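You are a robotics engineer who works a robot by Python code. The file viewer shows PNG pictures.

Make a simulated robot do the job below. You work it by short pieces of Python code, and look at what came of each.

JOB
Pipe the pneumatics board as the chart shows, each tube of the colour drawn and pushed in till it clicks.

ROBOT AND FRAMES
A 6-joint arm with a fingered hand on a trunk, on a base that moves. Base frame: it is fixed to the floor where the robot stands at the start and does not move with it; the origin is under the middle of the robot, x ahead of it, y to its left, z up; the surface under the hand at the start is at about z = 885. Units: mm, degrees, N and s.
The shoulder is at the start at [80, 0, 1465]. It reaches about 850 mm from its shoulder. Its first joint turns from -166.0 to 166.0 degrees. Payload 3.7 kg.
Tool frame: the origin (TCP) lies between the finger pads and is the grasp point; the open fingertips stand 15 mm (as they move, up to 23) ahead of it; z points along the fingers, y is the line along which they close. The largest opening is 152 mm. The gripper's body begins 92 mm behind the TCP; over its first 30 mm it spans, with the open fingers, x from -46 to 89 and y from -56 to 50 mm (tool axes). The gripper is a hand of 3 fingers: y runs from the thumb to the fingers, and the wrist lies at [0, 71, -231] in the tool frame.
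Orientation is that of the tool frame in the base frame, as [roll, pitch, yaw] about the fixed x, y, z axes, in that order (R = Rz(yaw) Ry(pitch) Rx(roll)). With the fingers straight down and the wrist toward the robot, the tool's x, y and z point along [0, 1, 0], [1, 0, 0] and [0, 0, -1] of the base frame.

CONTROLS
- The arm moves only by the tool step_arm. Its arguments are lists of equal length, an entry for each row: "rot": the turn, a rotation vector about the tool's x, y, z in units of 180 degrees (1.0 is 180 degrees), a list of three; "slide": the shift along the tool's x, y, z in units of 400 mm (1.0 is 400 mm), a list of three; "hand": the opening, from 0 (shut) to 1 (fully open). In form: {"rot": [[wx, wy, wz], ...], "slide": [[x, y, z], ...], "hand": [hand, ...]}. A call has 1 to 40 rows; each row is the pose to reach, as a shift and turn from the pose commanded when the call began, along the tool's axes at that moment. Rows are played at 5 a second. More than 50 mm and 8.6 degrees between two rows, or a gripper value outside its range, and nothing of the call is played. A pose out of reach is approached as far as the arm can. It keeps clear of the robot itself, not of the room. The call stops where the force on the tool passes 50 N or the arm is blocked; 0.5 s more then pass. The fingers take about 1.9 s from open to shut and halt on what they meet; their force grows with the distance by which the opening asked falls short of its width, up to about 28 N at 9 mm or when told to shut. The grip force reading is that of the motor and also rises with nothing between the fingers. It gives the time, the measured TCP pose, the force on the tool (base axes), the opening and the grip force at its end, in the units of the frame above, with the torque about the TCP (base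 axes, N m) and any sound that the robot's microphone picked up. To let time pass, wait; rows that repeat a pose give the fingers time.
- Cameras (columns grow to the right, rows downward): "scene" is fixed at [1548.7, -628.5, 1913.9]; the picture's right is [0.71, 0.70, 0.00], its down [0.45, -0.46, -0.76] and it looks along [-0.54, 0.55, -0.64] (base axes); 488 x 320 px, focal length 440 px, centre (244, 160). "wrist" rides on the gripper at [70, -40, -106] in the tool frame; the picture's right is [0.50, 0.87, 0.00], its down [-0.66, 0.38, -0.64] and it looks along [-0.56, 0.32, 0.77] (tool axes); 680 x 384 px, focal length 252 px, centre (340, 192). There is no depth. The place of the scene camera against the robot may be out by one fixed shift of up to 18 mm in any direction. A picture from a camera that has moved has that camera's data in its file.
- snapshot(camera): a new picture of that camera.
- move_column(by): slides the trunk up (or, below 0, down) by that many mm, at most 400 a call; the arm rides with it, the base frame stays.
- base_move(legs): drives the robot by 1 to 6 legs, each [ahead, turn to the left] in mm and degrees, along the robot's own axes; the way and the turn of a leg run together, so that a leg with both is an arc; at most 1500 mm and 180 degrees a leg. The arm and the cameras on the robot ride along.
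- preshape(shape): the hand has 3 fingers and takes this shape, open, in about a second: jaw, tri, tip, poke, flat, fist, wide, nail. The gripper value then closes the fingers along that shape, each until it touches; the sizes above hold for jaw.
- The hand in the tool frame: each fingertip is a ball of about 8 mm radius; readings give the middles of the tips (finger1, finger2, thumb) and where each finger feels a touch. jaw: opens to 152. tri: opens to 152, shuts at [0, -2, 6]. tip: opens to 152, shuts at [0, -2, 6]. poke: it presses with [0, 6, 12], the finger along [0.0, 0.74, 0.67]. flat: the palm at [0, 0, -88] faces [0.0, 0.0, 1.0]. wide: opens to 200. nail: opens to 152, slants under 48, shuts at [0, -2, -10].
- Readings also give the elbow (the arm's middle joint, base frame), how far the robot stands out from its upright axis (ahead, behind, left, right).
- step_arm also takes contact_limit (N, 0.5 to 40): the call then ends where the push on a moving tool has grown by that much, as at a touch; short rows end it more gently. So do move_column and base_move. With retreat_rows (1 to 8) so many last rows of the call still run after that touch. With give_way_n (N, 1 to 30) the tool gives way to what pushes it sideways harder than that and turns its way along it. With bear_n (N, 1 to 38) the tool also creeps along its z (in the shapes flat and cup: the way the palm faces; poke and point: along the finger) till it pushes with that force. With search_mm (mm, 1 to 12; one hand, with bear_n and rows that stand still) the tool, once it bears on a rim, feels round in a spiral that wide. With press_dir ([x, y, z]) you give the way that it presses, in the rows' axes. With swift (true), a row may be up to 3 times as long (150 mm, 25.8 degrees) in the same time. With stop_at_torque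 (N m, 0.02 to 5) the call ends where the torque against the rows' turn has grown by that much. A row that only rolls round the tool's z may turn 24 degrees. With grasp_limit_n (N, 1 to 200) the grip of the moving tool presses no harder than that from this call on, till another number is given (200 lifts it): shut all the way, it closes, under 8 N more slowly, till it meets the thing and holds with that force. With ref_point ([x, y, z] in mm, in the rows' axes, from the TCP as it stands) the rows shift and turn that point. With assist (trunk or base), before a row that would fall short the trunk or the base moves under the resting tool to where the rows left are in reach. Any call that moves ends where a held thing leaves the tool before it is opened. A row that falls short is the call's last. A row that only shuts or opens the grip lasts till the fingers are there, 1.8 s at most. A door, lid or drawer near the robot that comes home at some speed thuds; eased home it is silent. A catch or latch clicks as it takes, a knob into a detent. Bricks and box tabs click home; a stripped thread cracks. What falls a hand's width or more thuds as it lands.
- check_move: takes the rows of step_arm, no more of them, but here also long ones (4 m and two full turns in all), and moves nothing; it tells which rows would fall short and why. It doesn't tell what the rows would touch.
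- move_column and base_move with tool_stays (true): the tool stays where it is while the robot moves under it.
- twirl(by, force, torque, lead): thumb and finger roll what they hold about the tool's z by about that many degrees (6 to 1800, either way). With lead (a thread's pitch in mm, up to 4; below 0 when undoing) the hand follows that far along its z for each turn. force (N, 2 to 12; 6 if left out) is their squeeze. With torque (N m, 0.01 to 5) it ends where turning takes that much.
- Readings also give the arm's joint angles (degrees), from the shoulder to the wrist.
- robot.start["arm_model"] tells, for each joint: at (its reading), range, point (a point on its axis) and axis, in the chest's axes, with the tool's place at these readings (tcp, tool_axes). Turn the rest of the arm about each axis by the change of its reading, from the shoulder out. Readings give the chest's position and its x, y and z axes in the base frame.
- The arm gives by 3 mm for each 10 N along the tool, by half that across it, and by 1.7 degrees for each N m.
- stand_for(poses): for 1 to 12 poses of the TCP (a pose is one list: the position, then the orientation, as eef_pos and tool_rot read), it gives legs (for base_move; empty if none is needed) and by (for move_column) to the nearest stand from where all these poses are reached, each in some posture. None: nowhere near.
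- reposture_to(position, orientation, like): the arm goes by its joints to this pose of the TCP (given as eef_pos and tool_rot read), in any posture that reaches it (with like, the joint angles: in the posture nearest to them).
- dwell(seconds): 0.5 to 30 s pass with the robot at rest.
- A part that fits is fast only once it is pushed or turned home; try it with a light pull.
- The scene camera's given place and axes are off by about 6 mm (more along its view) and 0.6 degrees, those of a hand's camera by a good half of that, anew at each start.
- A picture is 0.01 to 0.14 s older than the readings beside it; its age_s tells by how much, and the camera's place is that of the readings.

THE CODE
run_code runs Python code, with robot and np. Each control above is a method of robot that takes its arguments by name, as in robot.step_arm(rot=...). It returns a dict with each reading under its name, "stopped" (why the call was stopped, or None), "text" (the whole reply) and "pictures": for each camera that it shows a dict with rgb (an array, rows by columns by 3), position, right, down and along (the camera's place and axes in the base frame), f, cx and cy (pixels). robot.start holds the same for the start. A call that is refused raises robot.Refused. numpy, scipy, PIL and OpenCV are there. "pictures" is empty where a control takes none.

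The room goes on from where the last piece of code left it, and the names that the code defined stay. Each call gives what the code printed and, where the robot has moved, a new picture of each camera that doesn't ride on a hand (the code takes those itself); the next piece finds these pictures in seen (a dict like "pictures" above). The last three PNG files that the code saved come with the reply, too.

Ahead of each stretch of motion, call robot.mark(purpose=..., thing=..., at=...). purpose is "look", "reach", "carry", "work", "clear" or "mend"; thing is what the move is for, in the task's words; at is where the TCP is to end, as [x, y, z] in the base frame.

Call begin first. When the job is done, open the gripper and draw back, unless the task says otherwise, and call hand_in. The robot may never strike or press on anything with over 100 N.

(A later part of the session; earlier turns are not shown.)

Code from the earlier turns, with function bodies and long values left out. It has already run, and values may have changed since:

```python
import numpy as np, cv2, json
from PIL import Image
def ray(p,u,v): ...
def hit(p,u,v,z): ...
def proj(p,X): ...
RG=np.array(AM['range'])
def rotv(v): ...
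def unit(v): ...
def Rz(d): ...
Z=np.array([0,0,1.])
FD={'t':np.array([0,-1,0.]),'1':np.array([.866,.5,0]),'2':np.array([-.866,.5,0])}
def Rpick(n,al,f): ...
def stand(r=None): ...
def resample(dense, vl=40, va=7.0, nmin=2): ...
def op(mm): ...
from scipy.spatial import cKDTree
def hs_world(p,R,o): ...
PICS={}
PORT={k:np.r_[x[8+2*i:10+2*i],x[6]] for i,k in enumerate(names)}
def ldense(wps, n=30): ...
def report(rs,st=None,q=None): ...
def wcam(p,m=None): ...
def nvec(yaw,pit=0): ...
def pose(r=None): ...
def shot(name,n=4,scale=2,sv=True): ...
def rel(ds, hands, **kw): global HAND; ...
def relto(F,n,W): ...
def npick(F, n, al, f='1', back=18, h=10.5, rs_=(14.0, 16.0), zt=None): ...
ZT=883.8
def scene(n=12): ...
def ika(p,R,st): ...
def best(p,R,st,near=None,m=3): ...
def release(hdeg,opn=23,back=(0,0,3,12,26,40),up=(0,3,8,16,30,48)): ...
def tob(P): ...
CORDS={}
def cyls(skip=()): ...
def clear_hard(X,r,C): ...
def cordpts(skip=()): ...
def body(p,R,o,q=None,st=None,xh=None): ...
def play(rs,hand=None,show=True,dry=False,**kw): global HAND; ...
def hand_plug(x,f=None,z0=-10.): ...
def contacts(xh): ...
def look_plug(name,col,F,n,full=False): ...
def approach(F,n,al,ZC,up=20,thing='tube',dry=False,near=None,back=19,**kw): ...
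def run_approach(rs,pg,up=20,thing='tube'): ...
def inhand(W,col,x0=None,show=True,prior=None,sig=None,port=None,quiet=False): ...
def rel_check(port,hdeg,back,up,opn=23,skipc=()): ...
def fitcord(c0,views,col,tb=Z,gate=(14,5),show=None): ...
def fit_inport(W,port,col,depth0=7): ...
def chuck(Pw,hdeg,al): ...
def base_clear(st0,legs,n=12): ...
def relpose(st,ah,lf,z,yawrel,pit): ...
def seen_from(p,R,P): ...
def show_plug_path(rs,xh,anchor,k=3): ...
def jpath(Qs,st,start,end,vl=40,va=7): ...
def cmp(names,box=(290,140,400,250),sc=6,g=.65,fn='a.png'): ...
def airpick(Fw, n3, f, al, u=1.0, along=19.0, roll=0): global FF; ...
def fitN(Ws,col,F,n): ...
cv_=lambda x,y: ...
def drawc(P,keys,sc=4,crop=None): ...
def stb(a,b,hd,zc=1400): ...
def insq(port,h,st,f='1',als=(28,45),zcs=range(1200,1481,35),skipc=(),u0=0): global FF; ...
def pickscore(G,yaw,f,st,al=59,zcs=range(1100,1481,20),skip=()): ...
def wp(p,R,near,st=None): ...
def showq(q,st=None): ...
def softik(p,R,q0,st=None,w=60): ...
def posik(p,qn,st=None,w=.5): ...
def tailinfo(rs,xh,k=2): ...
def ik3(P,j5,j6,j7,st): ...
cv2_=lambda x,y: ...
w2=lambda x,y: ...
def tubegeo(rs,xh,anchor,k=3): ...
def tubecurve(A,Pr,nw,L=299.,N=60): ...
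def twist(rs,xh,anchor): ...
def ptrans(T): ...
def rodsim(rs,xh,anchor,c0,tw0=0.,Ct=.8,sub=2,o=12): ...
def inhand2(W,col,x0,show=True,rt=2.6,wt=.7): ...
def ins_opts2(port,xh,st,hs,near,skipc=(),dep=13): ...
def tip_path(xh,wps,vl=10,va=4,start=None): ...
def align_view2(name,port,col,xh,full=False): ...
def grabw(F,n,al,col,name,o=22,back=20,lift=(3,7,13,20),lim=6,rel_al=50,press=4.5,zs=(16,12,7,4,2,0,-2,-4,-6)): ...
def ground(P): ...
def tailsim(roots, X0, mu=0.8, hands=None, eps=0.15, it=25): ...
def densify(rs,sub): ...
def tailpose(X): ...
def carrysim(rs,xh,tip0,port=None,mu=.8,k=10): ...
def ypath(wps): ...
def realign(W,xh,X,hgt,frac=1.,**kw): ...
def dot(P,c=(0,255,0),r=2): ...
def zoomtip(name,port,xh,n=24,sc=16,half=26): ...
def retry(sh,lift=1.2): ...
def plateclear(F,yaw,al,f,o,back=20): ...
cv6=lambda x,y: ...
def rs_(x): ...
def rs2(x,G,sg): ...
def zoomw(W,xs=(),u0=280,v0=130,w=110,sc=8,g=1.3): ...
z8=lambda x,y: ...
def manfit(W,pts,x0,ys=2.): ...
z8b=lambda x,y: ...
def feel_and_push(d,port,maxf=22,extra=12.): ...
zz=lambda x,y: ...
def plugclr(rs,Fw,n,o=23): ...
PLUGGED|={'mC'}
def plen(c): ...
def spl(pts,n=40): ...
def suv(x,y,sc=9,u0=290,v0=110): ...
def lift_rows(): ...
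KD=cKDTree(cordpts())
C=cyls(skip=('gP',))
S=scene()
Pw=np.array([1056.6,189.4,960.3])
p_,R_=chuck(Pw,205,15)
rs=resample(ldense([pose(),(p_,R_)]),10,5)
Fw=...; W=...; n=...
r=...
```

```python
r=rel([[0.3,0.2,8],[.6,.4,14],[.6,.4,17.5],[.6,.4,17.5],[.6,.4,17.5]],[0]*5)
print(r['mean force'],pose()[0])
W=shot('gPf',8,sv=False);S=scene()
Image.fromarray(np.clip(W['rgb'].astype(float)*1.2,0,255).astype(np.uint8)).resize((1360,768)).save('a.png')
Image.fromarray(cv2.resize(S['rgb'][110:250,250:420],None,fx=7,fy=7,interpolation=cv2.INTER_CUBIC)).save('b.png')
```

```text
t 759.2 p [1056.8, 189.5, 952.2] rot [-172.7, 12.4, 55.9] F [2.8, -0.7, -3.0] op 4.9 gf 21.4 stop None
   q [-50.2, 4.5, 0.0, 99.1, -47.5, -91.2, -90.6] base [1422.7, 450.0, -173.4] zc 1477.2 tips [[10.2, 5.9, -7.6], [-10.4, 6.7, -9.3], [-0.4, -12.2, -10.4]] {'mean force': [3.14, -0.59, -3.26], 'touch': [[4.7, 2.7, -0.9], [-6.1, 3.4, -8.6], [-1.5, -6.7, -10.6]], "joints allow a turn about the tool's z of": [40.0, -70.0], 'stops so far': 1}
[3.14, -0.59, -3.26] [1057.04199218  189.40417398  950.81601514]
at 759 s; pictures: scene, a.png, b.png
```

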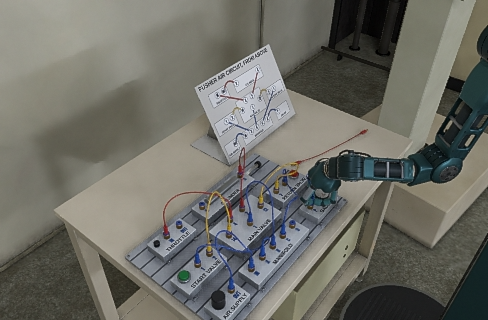

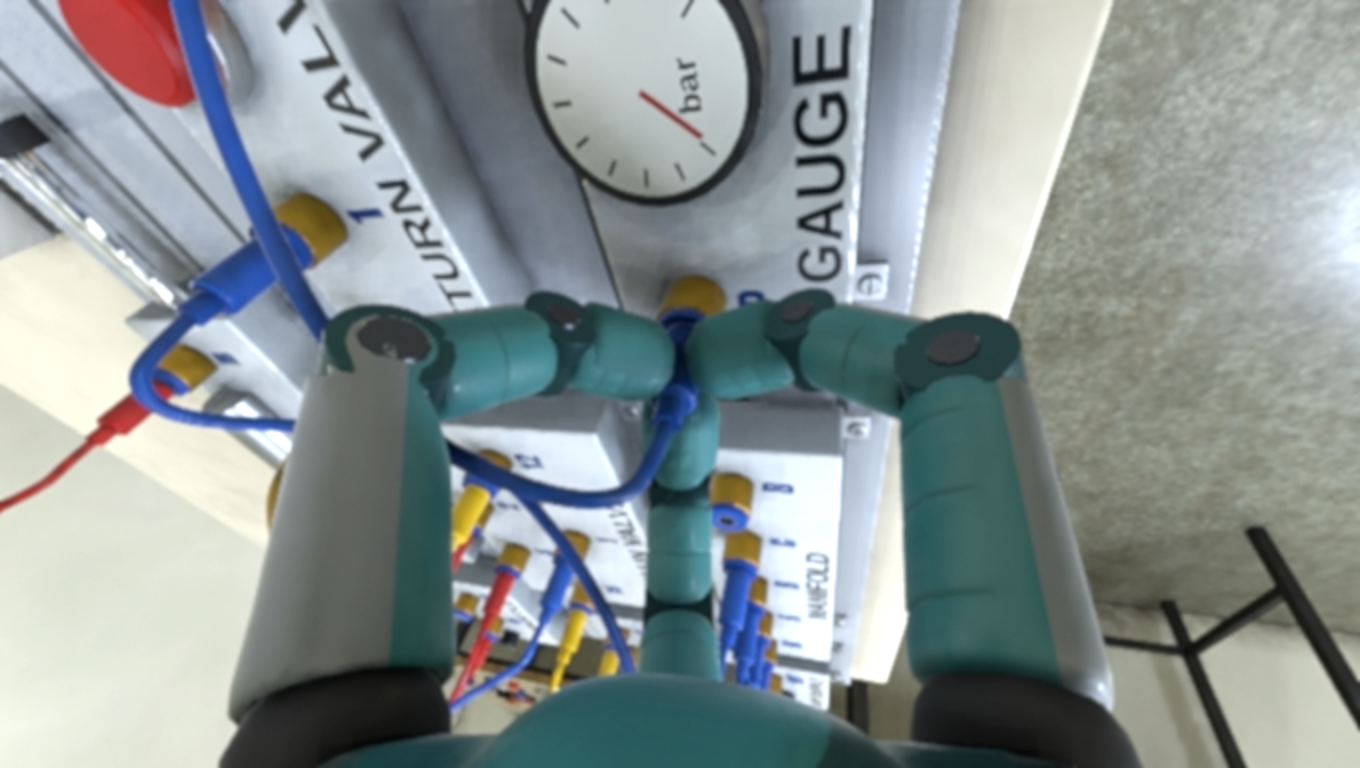

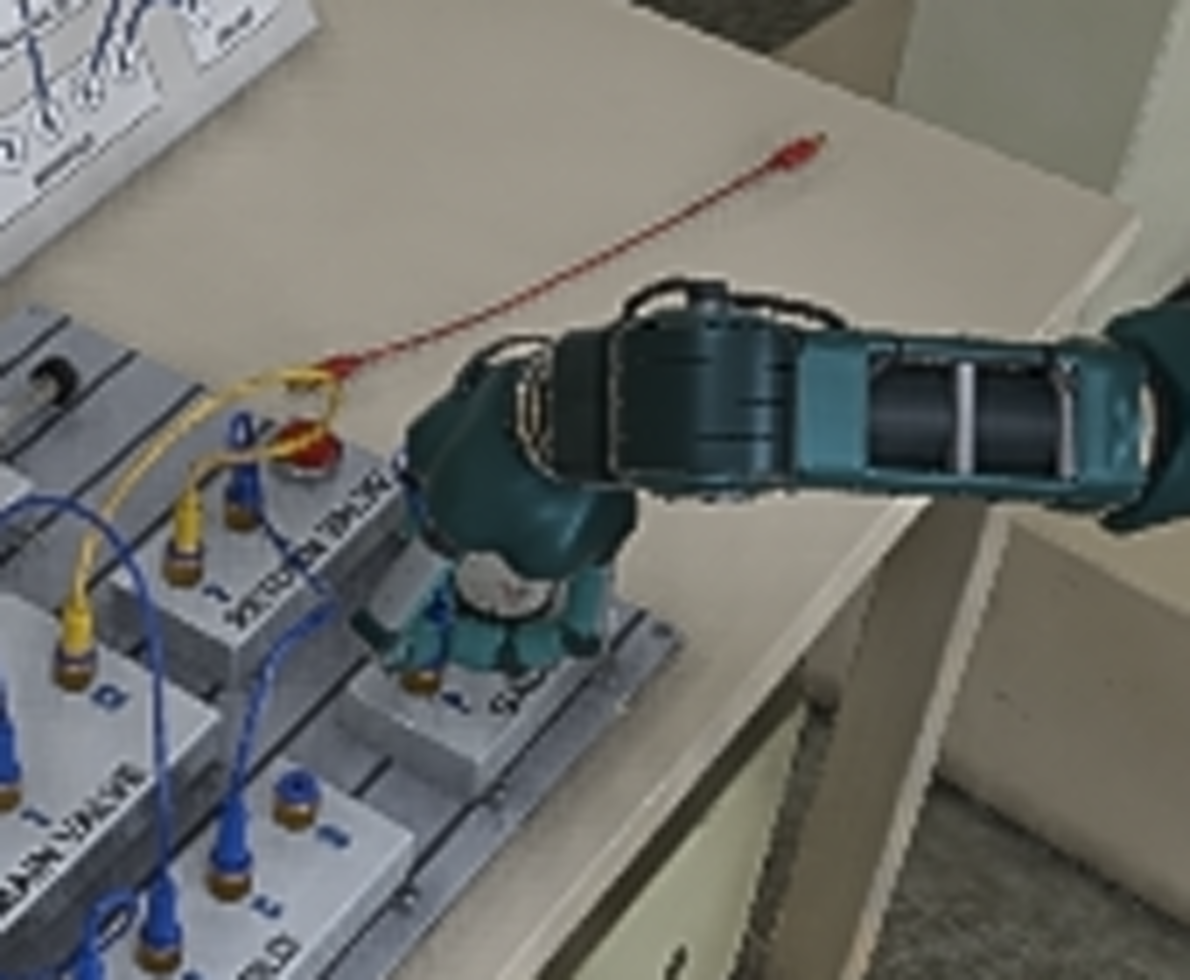

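```python
PLUGGED|={'gP'}
bk=(0,0,5,16,34,56,80);up=(0,1.5,3,7,13,24,44)
m=rel_check('gP',196,bk,up,opn=24)
p,R=pose();Fw=np.array([1056.6,189.5,942.6]);h=Rz(196)@[1,0,0]
pc=plugclr([(p-h*b+Z*(u-1.5),R) for b,u in zip(np.interp(np.arange(1,6,.25),range(7),bk),np.interp(np.arange(1,6,.25),range(7),up))],Fw,-Z,24);print(min(pc))
if m>4 and min(pc)>1.5:
    r=release(196,24,bk,up)
    W=shot('gPg',8,sv=False);S=scene()
    Image.fromarray(np.clip(W['rgb'].astype(float)*1.2,0,255).astype(np.uint8)).resize((1360,768)).save('a.png')
    Image.fromarray(cv2.resize(S['rgb'][110:250,250:420],None,fx=7,fy=7,interpolation=cv2.INTER_CUBIC)).save('b.png')
```

```text
[(0, 0, 23, 11, 12, 23), (0, 1.5, 23, 11, 11, 23), (5, 3, 25, 11, 16, 23), (16, 7, 26, 1, 27, 23), (34, 13, 31, 1, 46, 22), (56, 24, 45, 2, 68, 21), (80, 44, 69, 2, 94, 20)]
rows 7 err 0.0 margin 9.0 J4min 99.0 |J6|min 91.0 dq 6 elbow z 1134 chart 324 qend [ -61.   -4.    0.  117.  -51. -106.  -91.]
2.7
t 761.7 p [1132.5, 211.6, 999.5] rot [-172.3, 12.8, 56.0] F [-0.1, -0.2, -0.2] op 25.2 gf 0.0 stop None
   q [-61.5, -3.1, 0.0, 117.9, -51.8, -106.2, -92.1] base [1422.7, 450.0, -173.4] zc 1477.3 tips [[17.8, 9.4, -9.9], [-18.4, 9.3, -10.4], [0.0, -21.0, -10.1]] {"joints allow a turn about the tool's z of": [10.0, -80.0], 'stops so far': 1}
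at 762 s; pictures: scene, a.png, b.png
```

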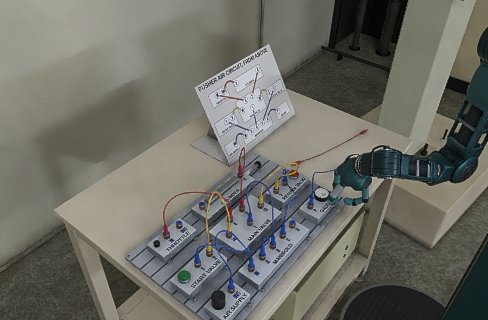

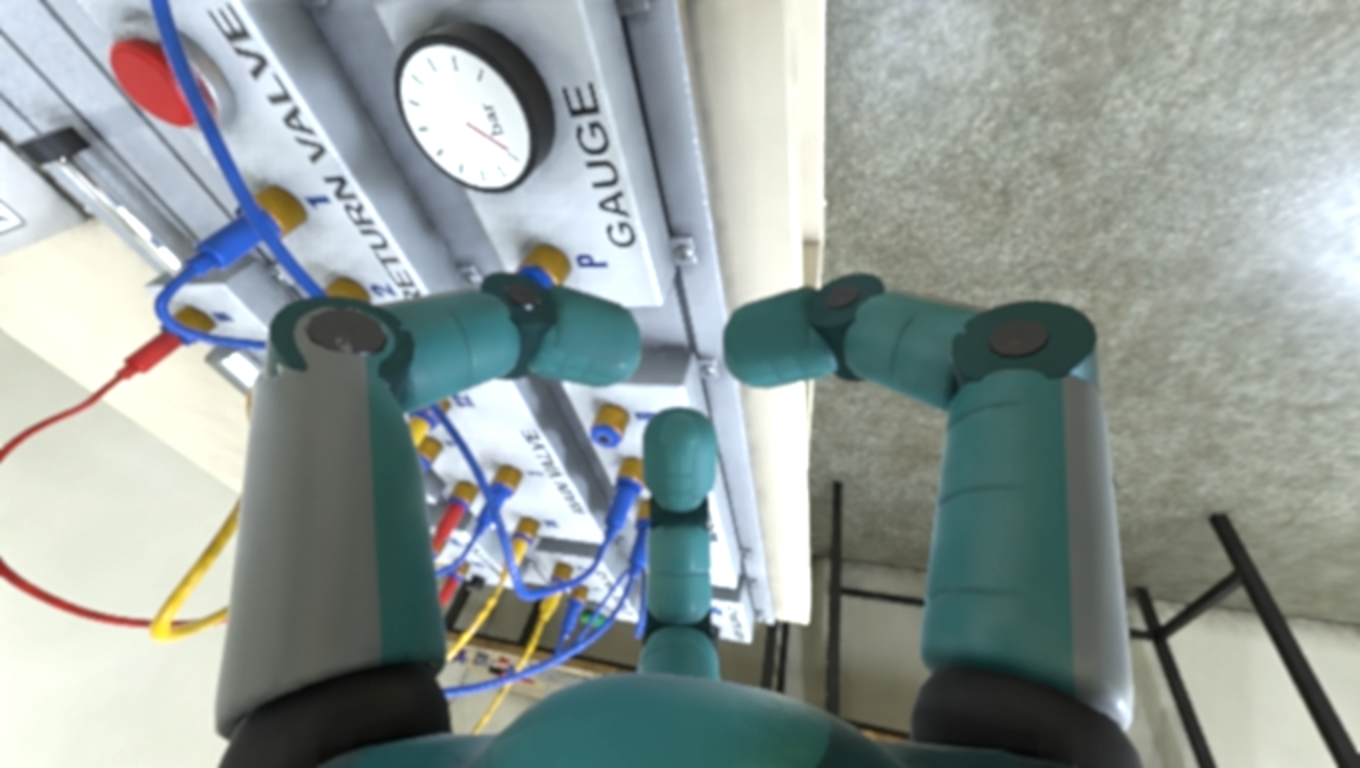

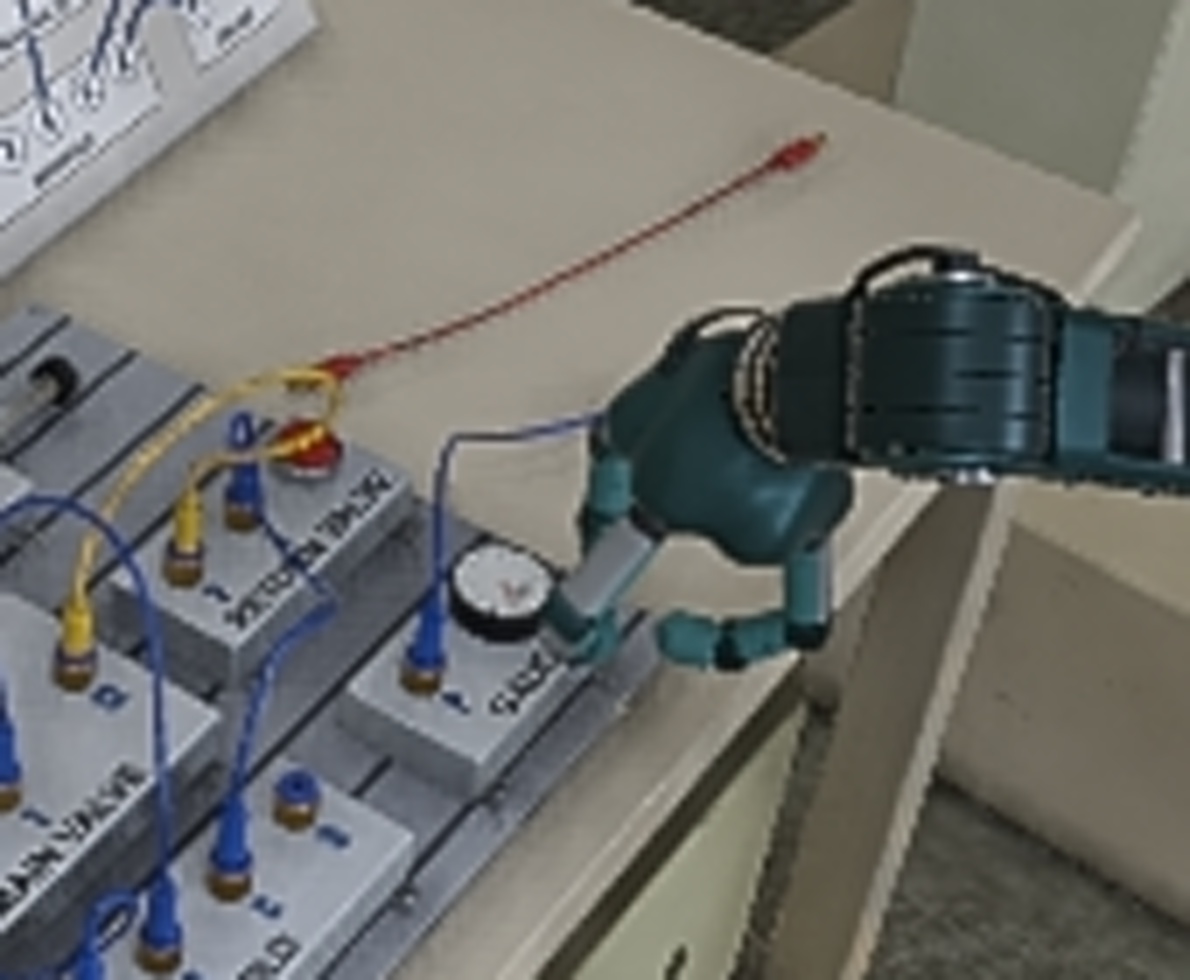

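```python
def s7(x,y): return (250+(x+.5)/7-.5,110+(y+.5)/7-.5)
A=hit(S,*s7(660,409),889.3);B=hit(S,*s7(598,427),889.3);print(A,B,np.linalg.norm(A-B),np.degrees(np.arctan2(*(A-B)[[1,0]])),tob(A),tob(B))
nt=unit(A-B);G=(A+B)/2-nt*10;print(G,tob(G))
for yaw in (50,60,70,80,90):
    print(yaw,[pickscore(G[:2],yaw,f,stand()) for f in '1t'])
for yaw in (55,65,75,85):
    p_,R_=npick(G+nvec(yaw)*19.5,nvec(yaw),59,'1',rs_=(14,14),back=19.5)
    print(yaw,[(zc,[q.round().astype(int).tolist() for q in ika(p_,R_,stand()[:3]+(zc,)) if q[5]<0]) for zc in (1340,1410,1480)])
```

```text
[1004.46814779  455.90804765  889.3       ] [990.38770674 422.31006936 889.3       ] 36.42914994152102 67.26212642266309 [ 75.41071593 440.45242132] [ 58.05679907 408.42236458]
[993.56276954 429.88623053 889.3       ] [ 61.97001284 415.64496798]
50 [(28, 1480, [-11, 74, -76, -157], [0, 58, 143, 109]), None]
60 [(10, 1480, [-11, 78, -72, -166], [0, 58, 143, 109]), None]
70 [(12, 1280, [-12, 118, -106, 165], [0, 58, 64, 114]), None]
80 [(24, 1300, [-11, 119, -100, 159], [0, 58, 90, 123]), None]
90 [(38, 1320, [-10, 120, -94, 152], [0, 58, 111, 131]), (13, 1480, [-21, 47, -107, -60], [0, 57, 94, 36])]
55 [(1340, [[-11, 13, 0, 104, -31, -99, -177]]), (1410, [[-11, 11, 0, 92, -31, -87, -170]]), (1480, [[-11, 11, 0, 76, -32, -74, -161]])]
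65 [(1340, [[-12, 11, 0, 108, -28, -96, 175]]), (1410, [[-12, 8, 0, 96, -28, -83, -178]]), (1480, [[-12, 8, 0, 80, -30, -70, -170]])]
75 [(1340, [[-12, 8, 0, 112, -24, -93, 167]]), (1410, [[-12, 5, 0, 100, -24, -80, 173]]), (1480, [[-12, 5, 0, 84, -26, -66, 180]])]
85 [(1340, [[-11, 5, 0, 115, -19, -91, 158]]), (1410, [[-11, 2, 0, 103, -19, -76, 163]]), (1480, [[-11, 2, 0, 88, -22, -62, 168]])]
at 762 s; pictures: none, as the robot has not moved
```

```python
P0=PORT['gP']
c0=spl([P0+31*Z,P0+[-3,4,52],(1040,225,1022),(1015,280,995),(992,340,935),(985,390,898),(989,418,890)])
c1=fitcord(c0,[W,S],'blue');print(plen(c1),c1[::3].round().tolist())
Image.fromarray(drawc(W,[c1],sc=2)).save('a.png')
Image.fromarray(drawc(S,[c1],sc=7,crop=(250,110,420,250))).save('b.png')
```

```text
469.3996218405904 [[1057.0, 190.0, 974.0], [1070.0, 204.0, 1022.0], [1097.0, 233.0, 1057.0], [1122.0, 267.0, 1074.0], [1137.0, 297.0, 1074.0], [1138.0, 322.0, 1060.0], [1126.0, 340.0, 1035.0], [1103.0, 353.0, 1004.0], [1073.0, 363.0, 973.0], [1043.0, 373.0, 946.0], [1017.0, 385.0, 925.0], [999.0, 399.0, 912.0], [991.0, 412.0, 902.0], [989.0, 418.0, 890.0]]
at 762 s; pictures: a.png, b.png
```

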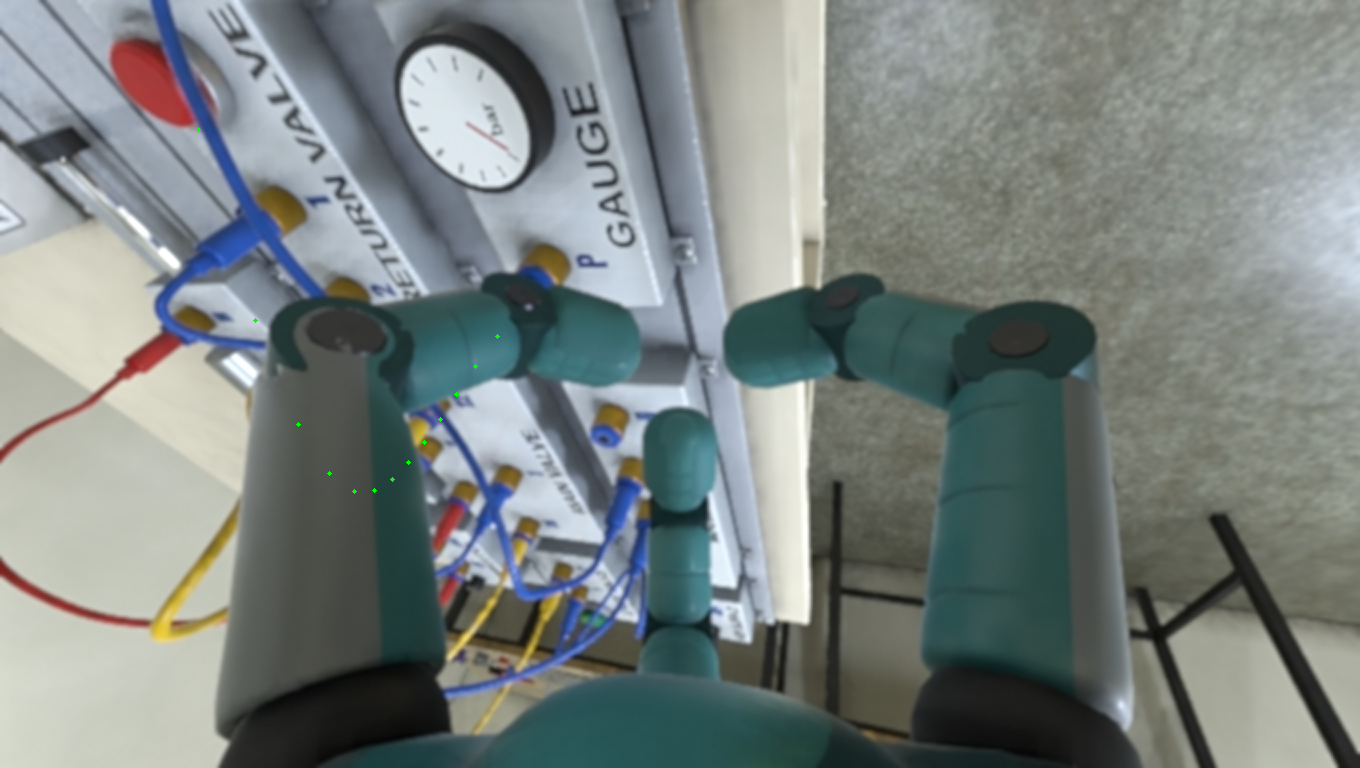

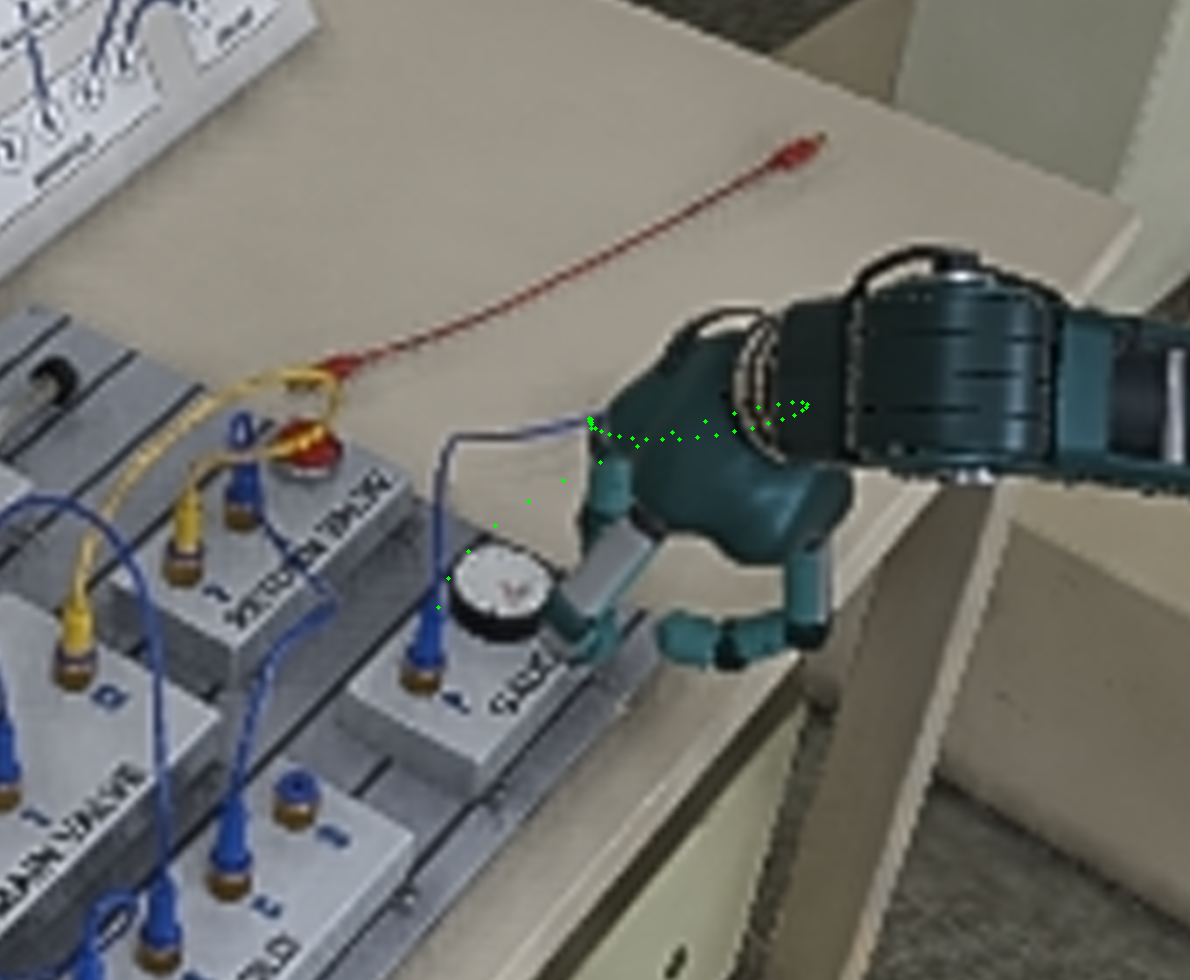

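```python
def tri_poly(W,wuv,S,suv_):
    cam=wcam(W);sp=np.array(suv_,float);sp=np.vstack([np.linspace(a,b,30) for a,b in zip(sp[:-1],sp[1:])]);out=[]
    for u,v in wuv:
        o,d=ray(cam,u,v);ts=np.arange(40,400,1.);P=o+d*ts[:,None];uv=np.array([proj(S,x) for x in P]);dd=cKDTree(sp).query(uv)[0];i=dd.argmin();out.append(P[i]);print((u,v),P[i].round(),dd[i].round(2),ts[i])
    return np.array(out)
T=tri_poly(W,[(157,145),(131,110),(107,70),(90,35),(80,0)],S,[s7(*a) for a in [(433,600),(438,520),(445,460),(455,438),(490,437),(540,432),(600,418)]])
```

```text
(157, 145) [1027.  228. 1001.] 0.16 181.0
(131, 110) [1016.  245.  994.] 0.16 187.0
(107, 70) [1005.  263.  984.] 0.01 196.0
(90, 35) [998. 277. 975.] 0.07 205.0
(80, 0) [990. 290. 962.] 0.08 217.0
at 762 s; pictures: none, as the robot has not moved
```

```python
CORDS['B4']=spl([P0+31*Z,(1053,195,992),(1042,210,1002),(1027,228,1001),(1005,263,984),(990,290,962),(981,335,925),(982,380,900),(988,416,891)])
print(plen(CORDS['B4']))
n=nvec(56);F=G+nvec(66)*19.5
rs,pg=approach(F,n,59,stand()[3],up=30,dry=True,back=19.7,near=np.array([-11,11,0,76,-32,-74,-161.]))
```

```text
296.3341438696951
cost 3.5 q1 [ -11.   11.    0.   84.  -31.  -79. -166.] rows 10
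 p [[1132, 207, 999], [1108, 233, 996], [1086, 260, 991], [1066, 288, 986], [1048, 317, 979], [1031, 348, 969], [1017, 379, 956], [1005, 410, 940], [997, 441, 919]]
 hard [66, 59, 45, 39, 43, 37, 30, 33, 39, 48, 44, 29] cord [57, 50, 40, 31, 25, 22, 23, 25, 30, 34, 36, 28] tether 0
rows 10 err 0.0 margin 6.0 J4min 84.0 |J6|min 79.0 dq 10 elbow z 1135 chart 234 qend [ -11.   11.    0.   84.  -31.  -79. -166.]
at 762 s; pictures: none, as the robot has not moved
```

```python
run_approach(rs,pg,30,'blue tube free end')
W=shot('B4t',8,sv=False);S=scene()
Image.fromarray(np.clip(W['rgb'].astype(float)*1.1,0,255).astype(np.uint8)).resize((1360,768)).save('a.png')
Image.fromarray(drawc(S,['B4'],sc=7,crop=(250,110,420,250))).save('b.png')
```

```text
rows 10 err 0.0 margin 6.0 J4min 84.0 |J6|min 79.0 dq 10 elbow z 1135 chart 234 qend [ -11.   11.    0.   84.  -31.  -79. -166.]
t 764.2 p [998.3, 441.0, 917.0] rot [163.1, -26.3, 89.8] F [0.2, -0.2, 1.0] op 22.0 gf 0.1 stop None
   q [-11.4, 11.3, 0.0, 83.0, -31.2, -79.3, -165.8] base [1422.7, 450.0, -173.4] zc 1477.3 tips [[17.1, 9.8, -9.8], [-16.3, 9.1, -10.5], [0.2, -20.1, -10.1]] {"joints allow a turn about the tool's z of": [100.0, 0.0], 'stops so far': 1}
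at 764 s; pictures: scene, a.png, b.png
```

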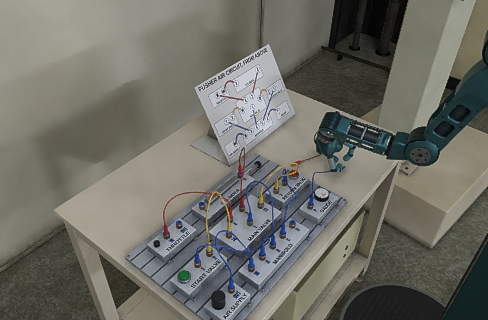

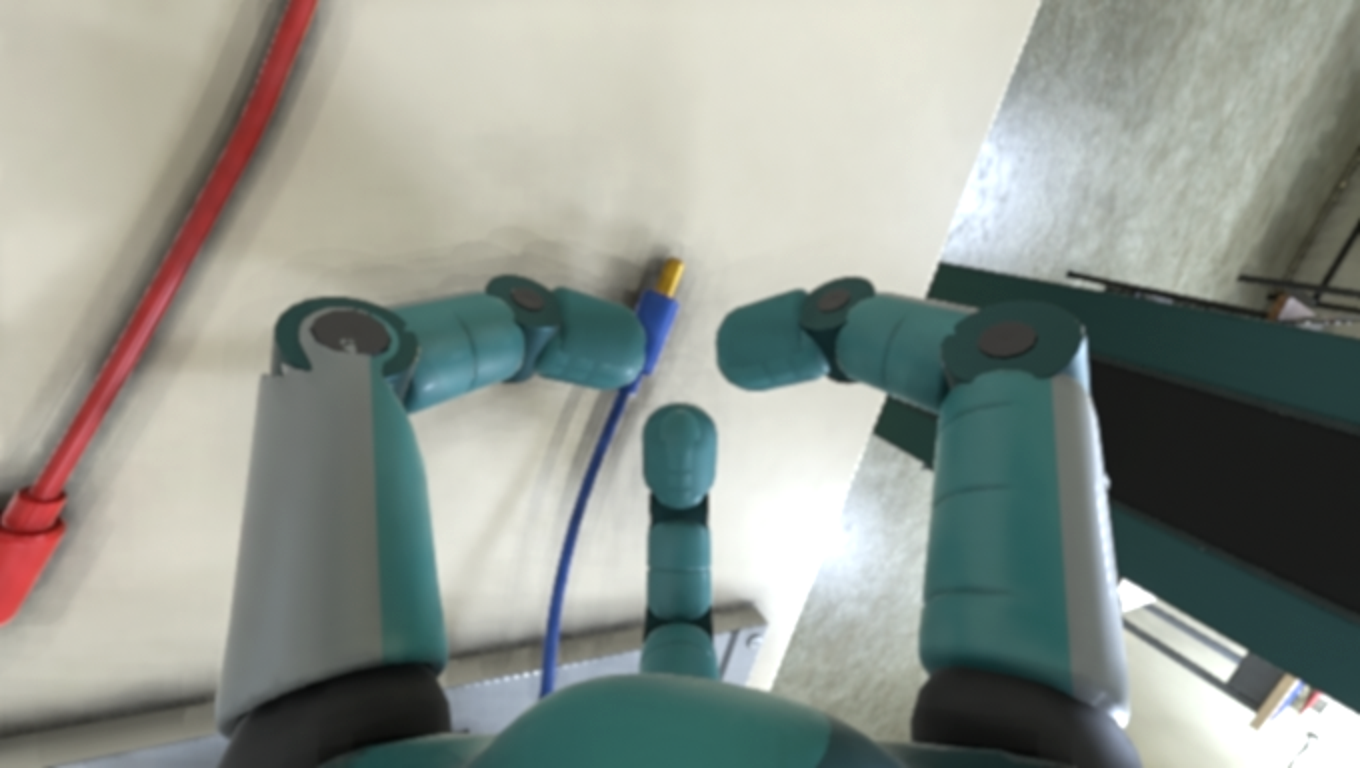

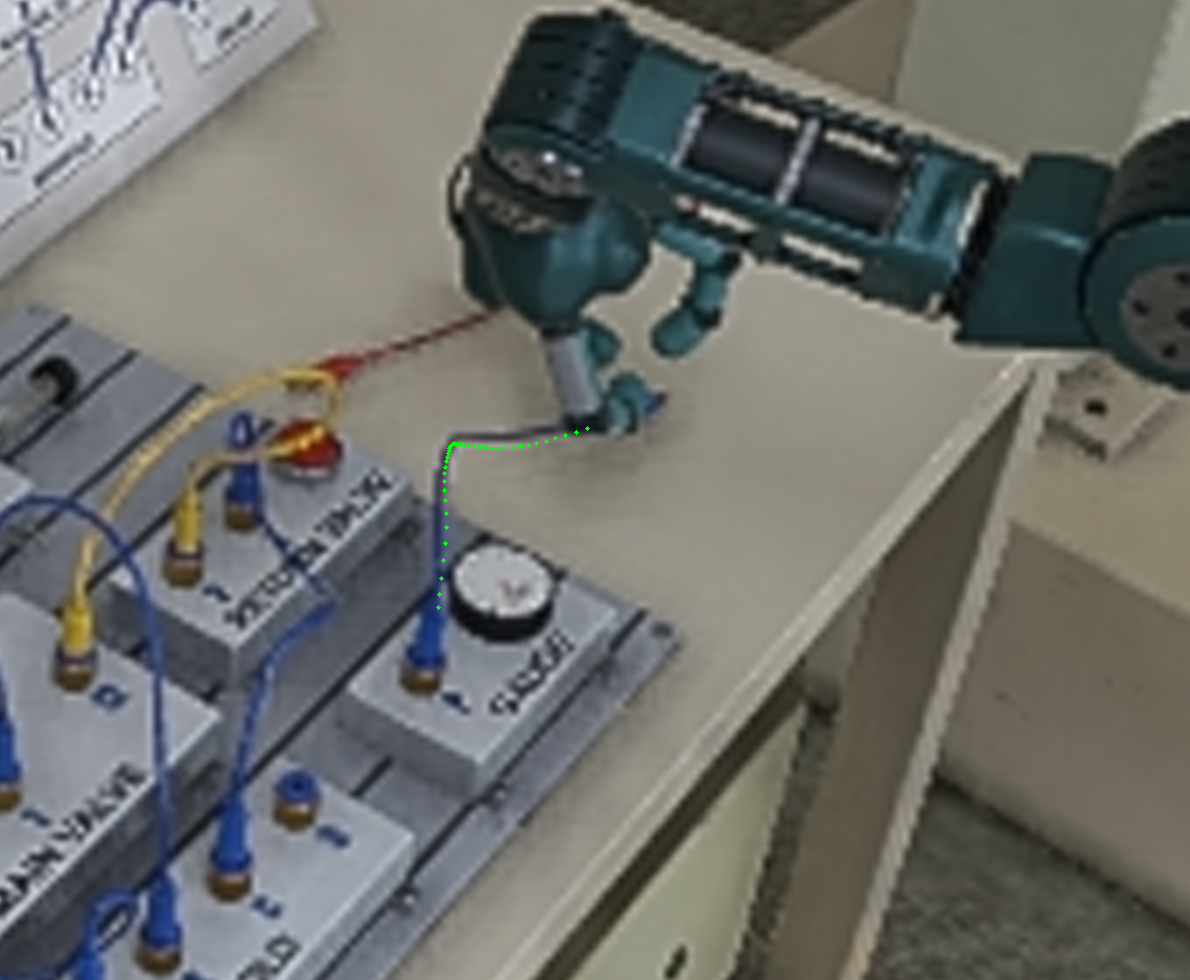

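```python
cam=wcam(W);A=hit(cam,338,130,889.3);B=hit(cam,318,187,889.3);nt=unit(A-B);print(A,B,np.degrees(np.arctan2(nt[1],nt[0])))
W,Fp,npl=look_plug('B4u','blue',A-nt*12,nt)
for yaw in (56,60,64,68,72):
    p_,R_=npick(Fp,nvec(yaw),59,'1',rs_=(14,14),back=19.7)
    print(yaw,[[q.round(1).tolist() for q in ika(p_+[0,0,u],R_,stand()) if q[5]<0] for u in (0,16)])
print(RG)
```

```text
[1001.49467464  463.91229404  889.3       ] [1001.38546694  426.23499276  889.3       ] 89.83392857739929
 plug [1001.6  452.7   87.7]
tips (along,left,up) [[-2.9, -3.2, 46.5], [-33.0, -3.3, 32.1], [-15.3, 25.1, 31.5]]
56 [[[-10.0, 11.0, 0.0, 77.0, -31.9, -73.2, -163.5]], [[-10.0, 10.6, 0.0, 81.1, -31.4, -76.3, -165.5]]]
60 [[[-10.4, 9.6, 0.0, 78.9, -31.0, -71.7, -167.0]], [[-10.4, 9.3, 0.0, 82.9, -30.4, -74.9, -169.0]]]
64 [[[-10.7, 8.2, 0.0, 80.8, -29.9, -70.3, -170.7]], [[-10.7, 7.9, 0.0, 84.7, -29.3, -73.4, -172.6]]]
68 [[[-10.9, 6.8, 0.0, 82.6, -28.6, -68.8, -174.4]], [[-10.9, 6.5, 0.0, 86.5, -28.0, -72.0, -176.2]]]
72 [[[-11.0, 5.4, 0.0, 84.4, -27.2, -67.3, -178.3]], [[-11.0, 5.1, 0.0, 88.3, -26.5, -70.5, 180.0]]]
[[-164.  164.]
 [ -66.  124.]
 [   0.    0.]
 [   2.  147.]
 [-164.  164.]
 [-115.   55.]
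 [-172.  172.]]
at 764 s; pictures: a.png
```

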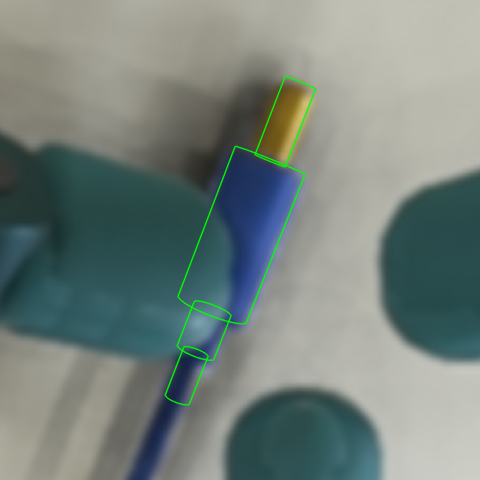

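```python
T=tri_poly(W,[(338,130),(330,147),(317,190),(310,203),(300,226),(286,265),(277,310),(273,345)],S,[s7(*a) for a in [(455,438),(490,437),(540,432),(600,418),(640,407),(680,395)]])
Image.fromarray(cv2.resize(S['rgb'][155:185,310:355],None,fx=24,fy=24,interpolation=cv2.INTER_CUBIC)).save('b.png')
```

```text
(338, 130) [1002.  464.  888.] 0.11 159.0
(330, 147) [999. 453. 891.] 0.02 156.0
(317, 190) [996. 427. 899.] 0.13 151.0
(310, 203) [994. 419. 901.] 0.11 151.0
(300, 226) [991. 404. 904.] 0.11 152.0
(286, 265) [987. 382. 911.] 0.1 155.0
(277, 310) [986. 360. 921.] 0.06 160.0
(273, 345) [986. 344. 930.] 0.05 165.0
at 764 s; pictures: b.png
```

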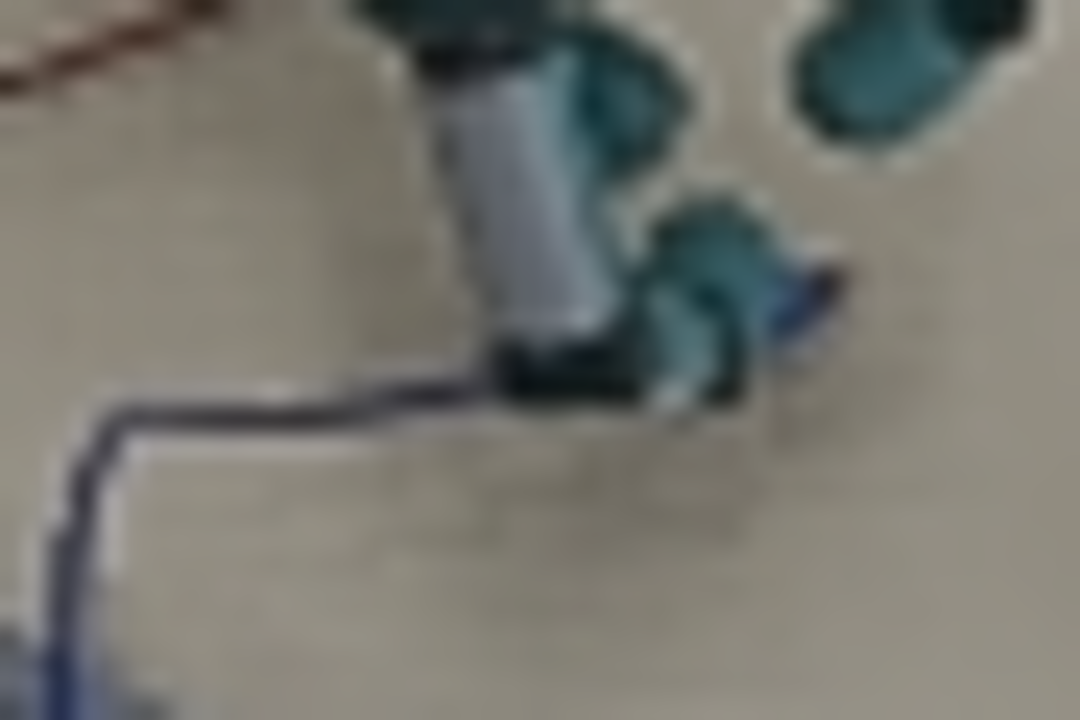

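```python
Fp=np.array([999.5,452.7,890.0]);
def airpick(F,yaw,pitch,al,roll=0,back=19.7,up=4.6):
    n_=nvec(yaw,pitch);l_=unit(np.cross(Z,n_));u_=np.cross(n_,l_)
    R=rotv(l_*np.radians(-pitch))@Rpick(nvec(yaw),al,'1');R=rotv(n_*np.radians(roll))@R;u_=rotv(n_*np.radians(roll))@u_
    T=np.mean([FD[k]*14-10*Z for k in '2t'],0)
    return np.array(F)-n_*back+u_*up-R@T,R
p_,R_=airpick(Fp,70,-14,59);print(R_[:,2],R_@hand_plug([0,0,0,59,0])[1],nvec(70,-14))
for yaw in (66,72,80):
  for al in (45,52,59):
    o=[]
    for roll in (-16,-8,0,8,16):
        p_,R_=airpick(Fp,yaw,-14,al,roll);q=[q for q in ika(p_,R_,stand()) if q[5]<0][0];X_,r_=hs_world(p_,R_,22)
        o.append((round((q[6]-0)%360-360),round((X_[:,2]-r_).min()-ZT,1)))
    print(yaw,al,o)
```

```text
[ 0.09999701  0.27473953 -0.95630476] [ 0.33185452  0.91176279 -0.24192741] [ 0.33186068  0.91177973 -0.2419219 ]
66 45 [(-187, np.float64(-4.5)), (-181, np.float64(0.2)), (-173, np.float64(5.0)), (-164, np.float64(0.2)), (-154, np.float64(-4.5))]
66 52 [(-189, np.float64(-2.7)), (-183, np.float64(2.0)), (-176, np.float64(6.8)), (-167, np.float64(2.0)), (-156, np.float64(-2.7))]
66 59 [(-190, np.float64(-1.0)), (-185, np.float64(3.8)), (-179, np.float64(7.2)), (-170, np.float64(3.8)), (-158, np.float64(-1.0))]
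72 45 [(-192, np.float64(-4.5)), (-187, np.float64(0.2)), (-179, np.float64(5.0)), (-170, np.float64(0.2)), (-159, np.float64(-4.5))]
72 52 [(-194, np.float64(-2.7)), (-189, np.float64(2.0)), (-182, np.float64(6.8)), (-173, np.float64(2.0)), (-162, np.float64(-2.7))]
72 59 [(-196, np.float64(-1.0)), (-192, np.float64(3.8)), (-186, np.float64(7.2)), (-178, np.float64(3.8)), (-166, np.float64(-1.0))]
80 45 [(-200, np.float64(-4.5)), (-194, np.float64(0.2)), (-187, np.float64(5.0)), (-178, np.float64(0.2)), (-167, np.float64(-4.5))]
80 52 [(-202, np.float64(-2.7)), (-197, np.float64(2.0)), (-191, np.float64(6.8)), (-183, np.float64(2.0)), (-172, np.float64(-2.7))]
80 59 [(-204, np.float64(-1.0)), (-201, np.float64(3.8)), (-196, np.float64(7.2)), (-189, np.float64(3.8)), (-179, np.float64(-1.0))]
at 764 s; pictures: none, as the robot has not moved
```

```python
p_,R_=airpick(Fp,66,-14,51,9)
rs=resample(ldense([pose(),(p_+[0,0,13],R_)]),10,5);report(rs);print(plugclr(rs,Fp,nvec(80,-14),30))
robot.mark(purpose='reach',thing='blue tube free end',at=p_.tolist())
r=play(rs,op(30))
W2=shot('B4v',8,sv=False)
x=fitN([PICS['B4u'],W2],'blue',Fp,nvec(80,-14));print(x.round(1))
Image.fromarray(np.clip(W2['rgb'].astype(float)*1.1,0,255).astype(np.uint8)).resize((1360,768)).save('b.png')
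```

```text
rows 5 err 0.0 margin 5.0 J4min 85.0 |J6|min 65.0 dq 4 elbow z 1137 chart 235 qend [ -12.    1.    0.   92.  -33.  -65. -167.]
[np.float64(11.9), np.float64(8.8), np.float64(5.8), np.float64(3.9), np.float64(3.2)]
rows 5 err 0.0 margin 5.0 J4min 85.0 |J6|min 65.0 dq 4 elbow z 1137 chart 235 qend [ -12.    1.    0.   92.  -33.  -65. -167.]
t 765.5 p [997.3, 446.3, 908.2] rot [175.2, -25.9, 93.3] F [-0.5, -0.2, 0.6] op 29.2 gf 0.1 stop None
   q [-12.2, 1.7, 0.0, 92.2, -32.8, -65.7, -167.2] base [1422.7, 450.0, -173.4] zc 1477.3 tips [[20.0, 11.6, -9.9], [-20.9, 11.5, -10.0], [-0.3, -22.1, -10.4]] {"joints allow a turn about the tool's z of": [100.0, 0.0], 'stops so far': 1}
[1001.7  452.1  889.7   78.3  -14.6]
at 766 s; pictures: scene, a.png, b.png
```

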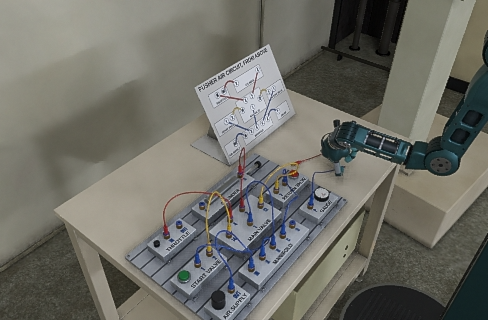

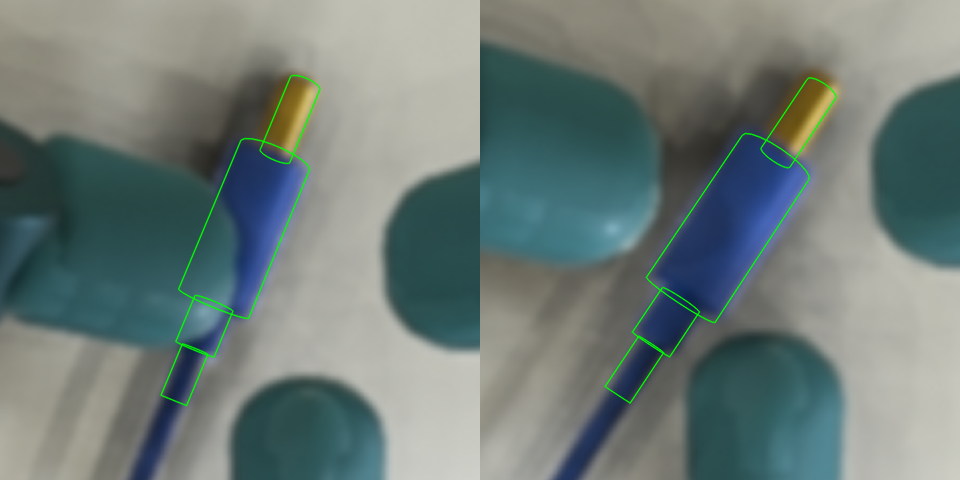

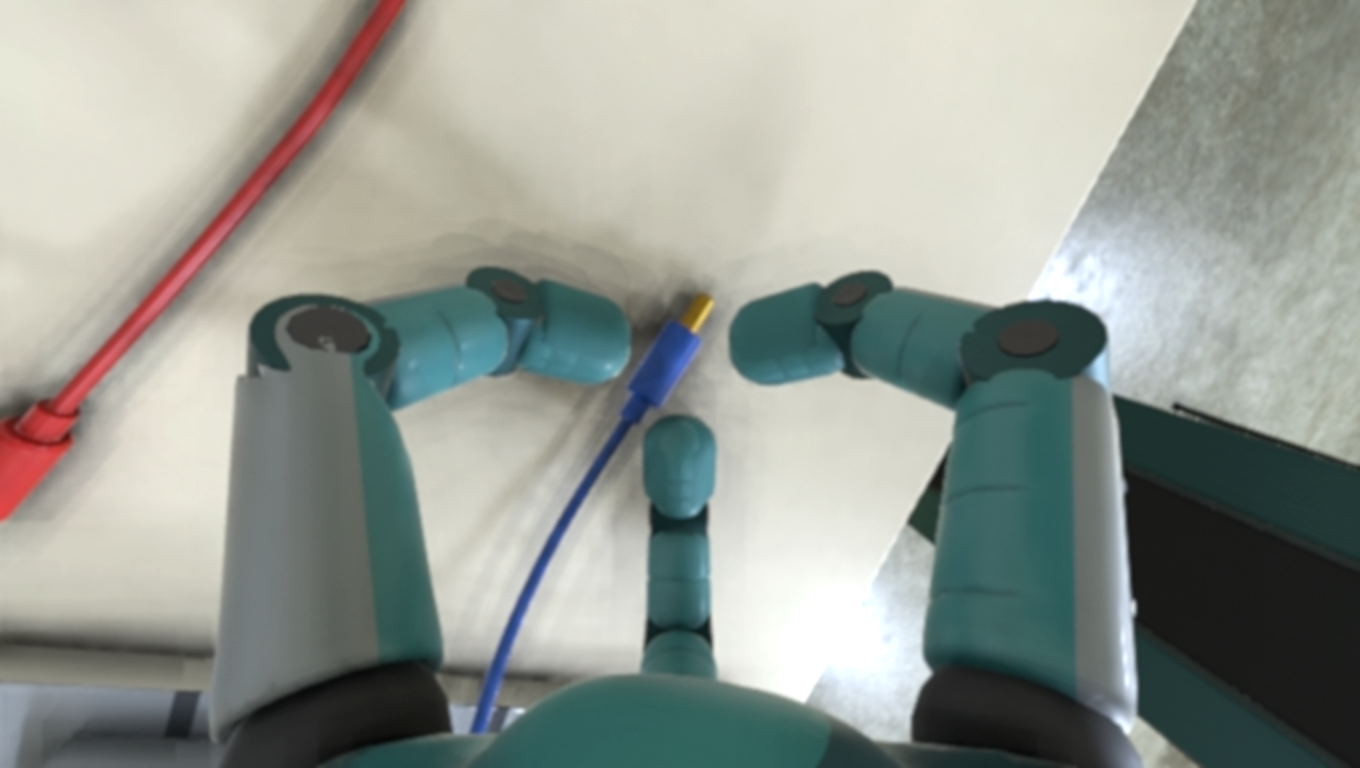

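```python
Fp=np.array([1001.2,452.9,889.7]);npl=nvec(78.3,-14.6);nh_=nvec(69,-14.6)
Fq=Fp-npl*6+nh_*6
p_,R_=airpick(Fq,69,-14.6,51,9,back=19.5,up=4.0)
X_,r_=hs_world(p_,R_,24);print('low',(X_[:,2]-r_).min()-ZT)
rs=resample(ldense([pose(),(p_+[0,0,6],R_),(p_,R_)]),3,2);print(plugclr(rs,Fp,npl,28))
r=play(rs,op(28),contact_limit=5)
W=shot('B4w',4,sv=False);relto(Fp,npl,W)
r=rel([[0,0,0]]*3,[op(22),0,0],grasp_limit_n=6)
W=shot('B4x',4,sv=False);relto(Fp,npl,W)
xh=inhand(W,'blue',[0,-3,20,51,0]);contacts(xh)
```

```text
low 0.26428610190748714
[np.float64(4.2), np.float64(3.8), np.float64(3.4), np.float64(3.1), np.float64(3.0), np.float64(3.3), np.float64(3.5)]
rows 7 err 0.0 margin 3.0 J4min 91.0 |J6|min 61.0 dq 1 elbow z 1136 chart 242 qend [ -11.   -0.    0.   91.  -32.  -61. -168.]
t 767.8 p [998.8, 445.8, 894.2] rot [175.2, -25.2, 96.0] F [0.5, -0.3, 1.1] op 29.1 gf 0.0 stop stopped in row 7: the force on the tool changed by as much as was asked; the commanded pose now lies on the row's line, as far along as the tool got
   q [-11.7, 0.5, 0.0, 90.9, -31.5, -61.7, -168.4] base [1422.7, 450.0, -173.4] zc 1477.3 tips [[20.0, 11.6, -9.9], [-18.0, 11.3, -10.4], [-0.1, -22.0, -10.2]] {'touch': [None, [-42.2, 21.0, -8.2], None], "joints allow a turn about the tool's z of": [110.0, 0.0], 'stops so far': 1, 'stopped in row 7': "the force on the tool changed by as much as was asked; the commanded pose now lies on the row's line, as far along as the tool got"}
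tips (along,left,up) [[2.3, -4.7, 22.1], [-25.7, -14.4, 6.3], [-20.5, 21.3, 11.3]]
touch [None, [-39.5, -29.7, -5.3], None]
t 769.7 p [998.7, 445.9, 893.7] rot [175.3, -25.4, 95.8] F [-0.6, 0.1, 0.8] op 10.0 gf 3.5 stop None
   q [-11.8, 0.5, 0.0, 90.7, -31.8, -61.5, -168.1] base [1422.7, 450.0, -173.4] zc 1477.3 tips [[6.2, 3.4, -10.0], [-14.0, 7.2, -10.2], [-0.3, -16.1, -10.2]] {'mean force': [0.2, -0.03, 0.7], 'touch': [None, [-10.5, 0.0, -1.4], [-5.2, -10.3, -2.1]], "joints allow a turn about the tool's z of": [110.0, 0.0], 'stops so far': 1}
tips (along,left,up) [[-9.1, -1.8, 15.3], [-23.0, -10.7, 7.2], [-18.6, 14.6, 11.3]]
touch [None, [-16.5, -2.6, 0.2], [-15.5, 8.3, 2.3]]
in hand [-1.  -7.3 18.3 52.7 -4.6] tip [12.6  3.3 14.1]
 tips(along,lat,up) [[-7.2, 1.8, 15.9], [-20.7, 14.1, 6.6], [-18.4, -12.8, 6.7]] touch [None, [-15.2, 6.6, -0.8], [-15.2, -5.0, -0.6]]
at 770 s; pictures: scene, a.png
```

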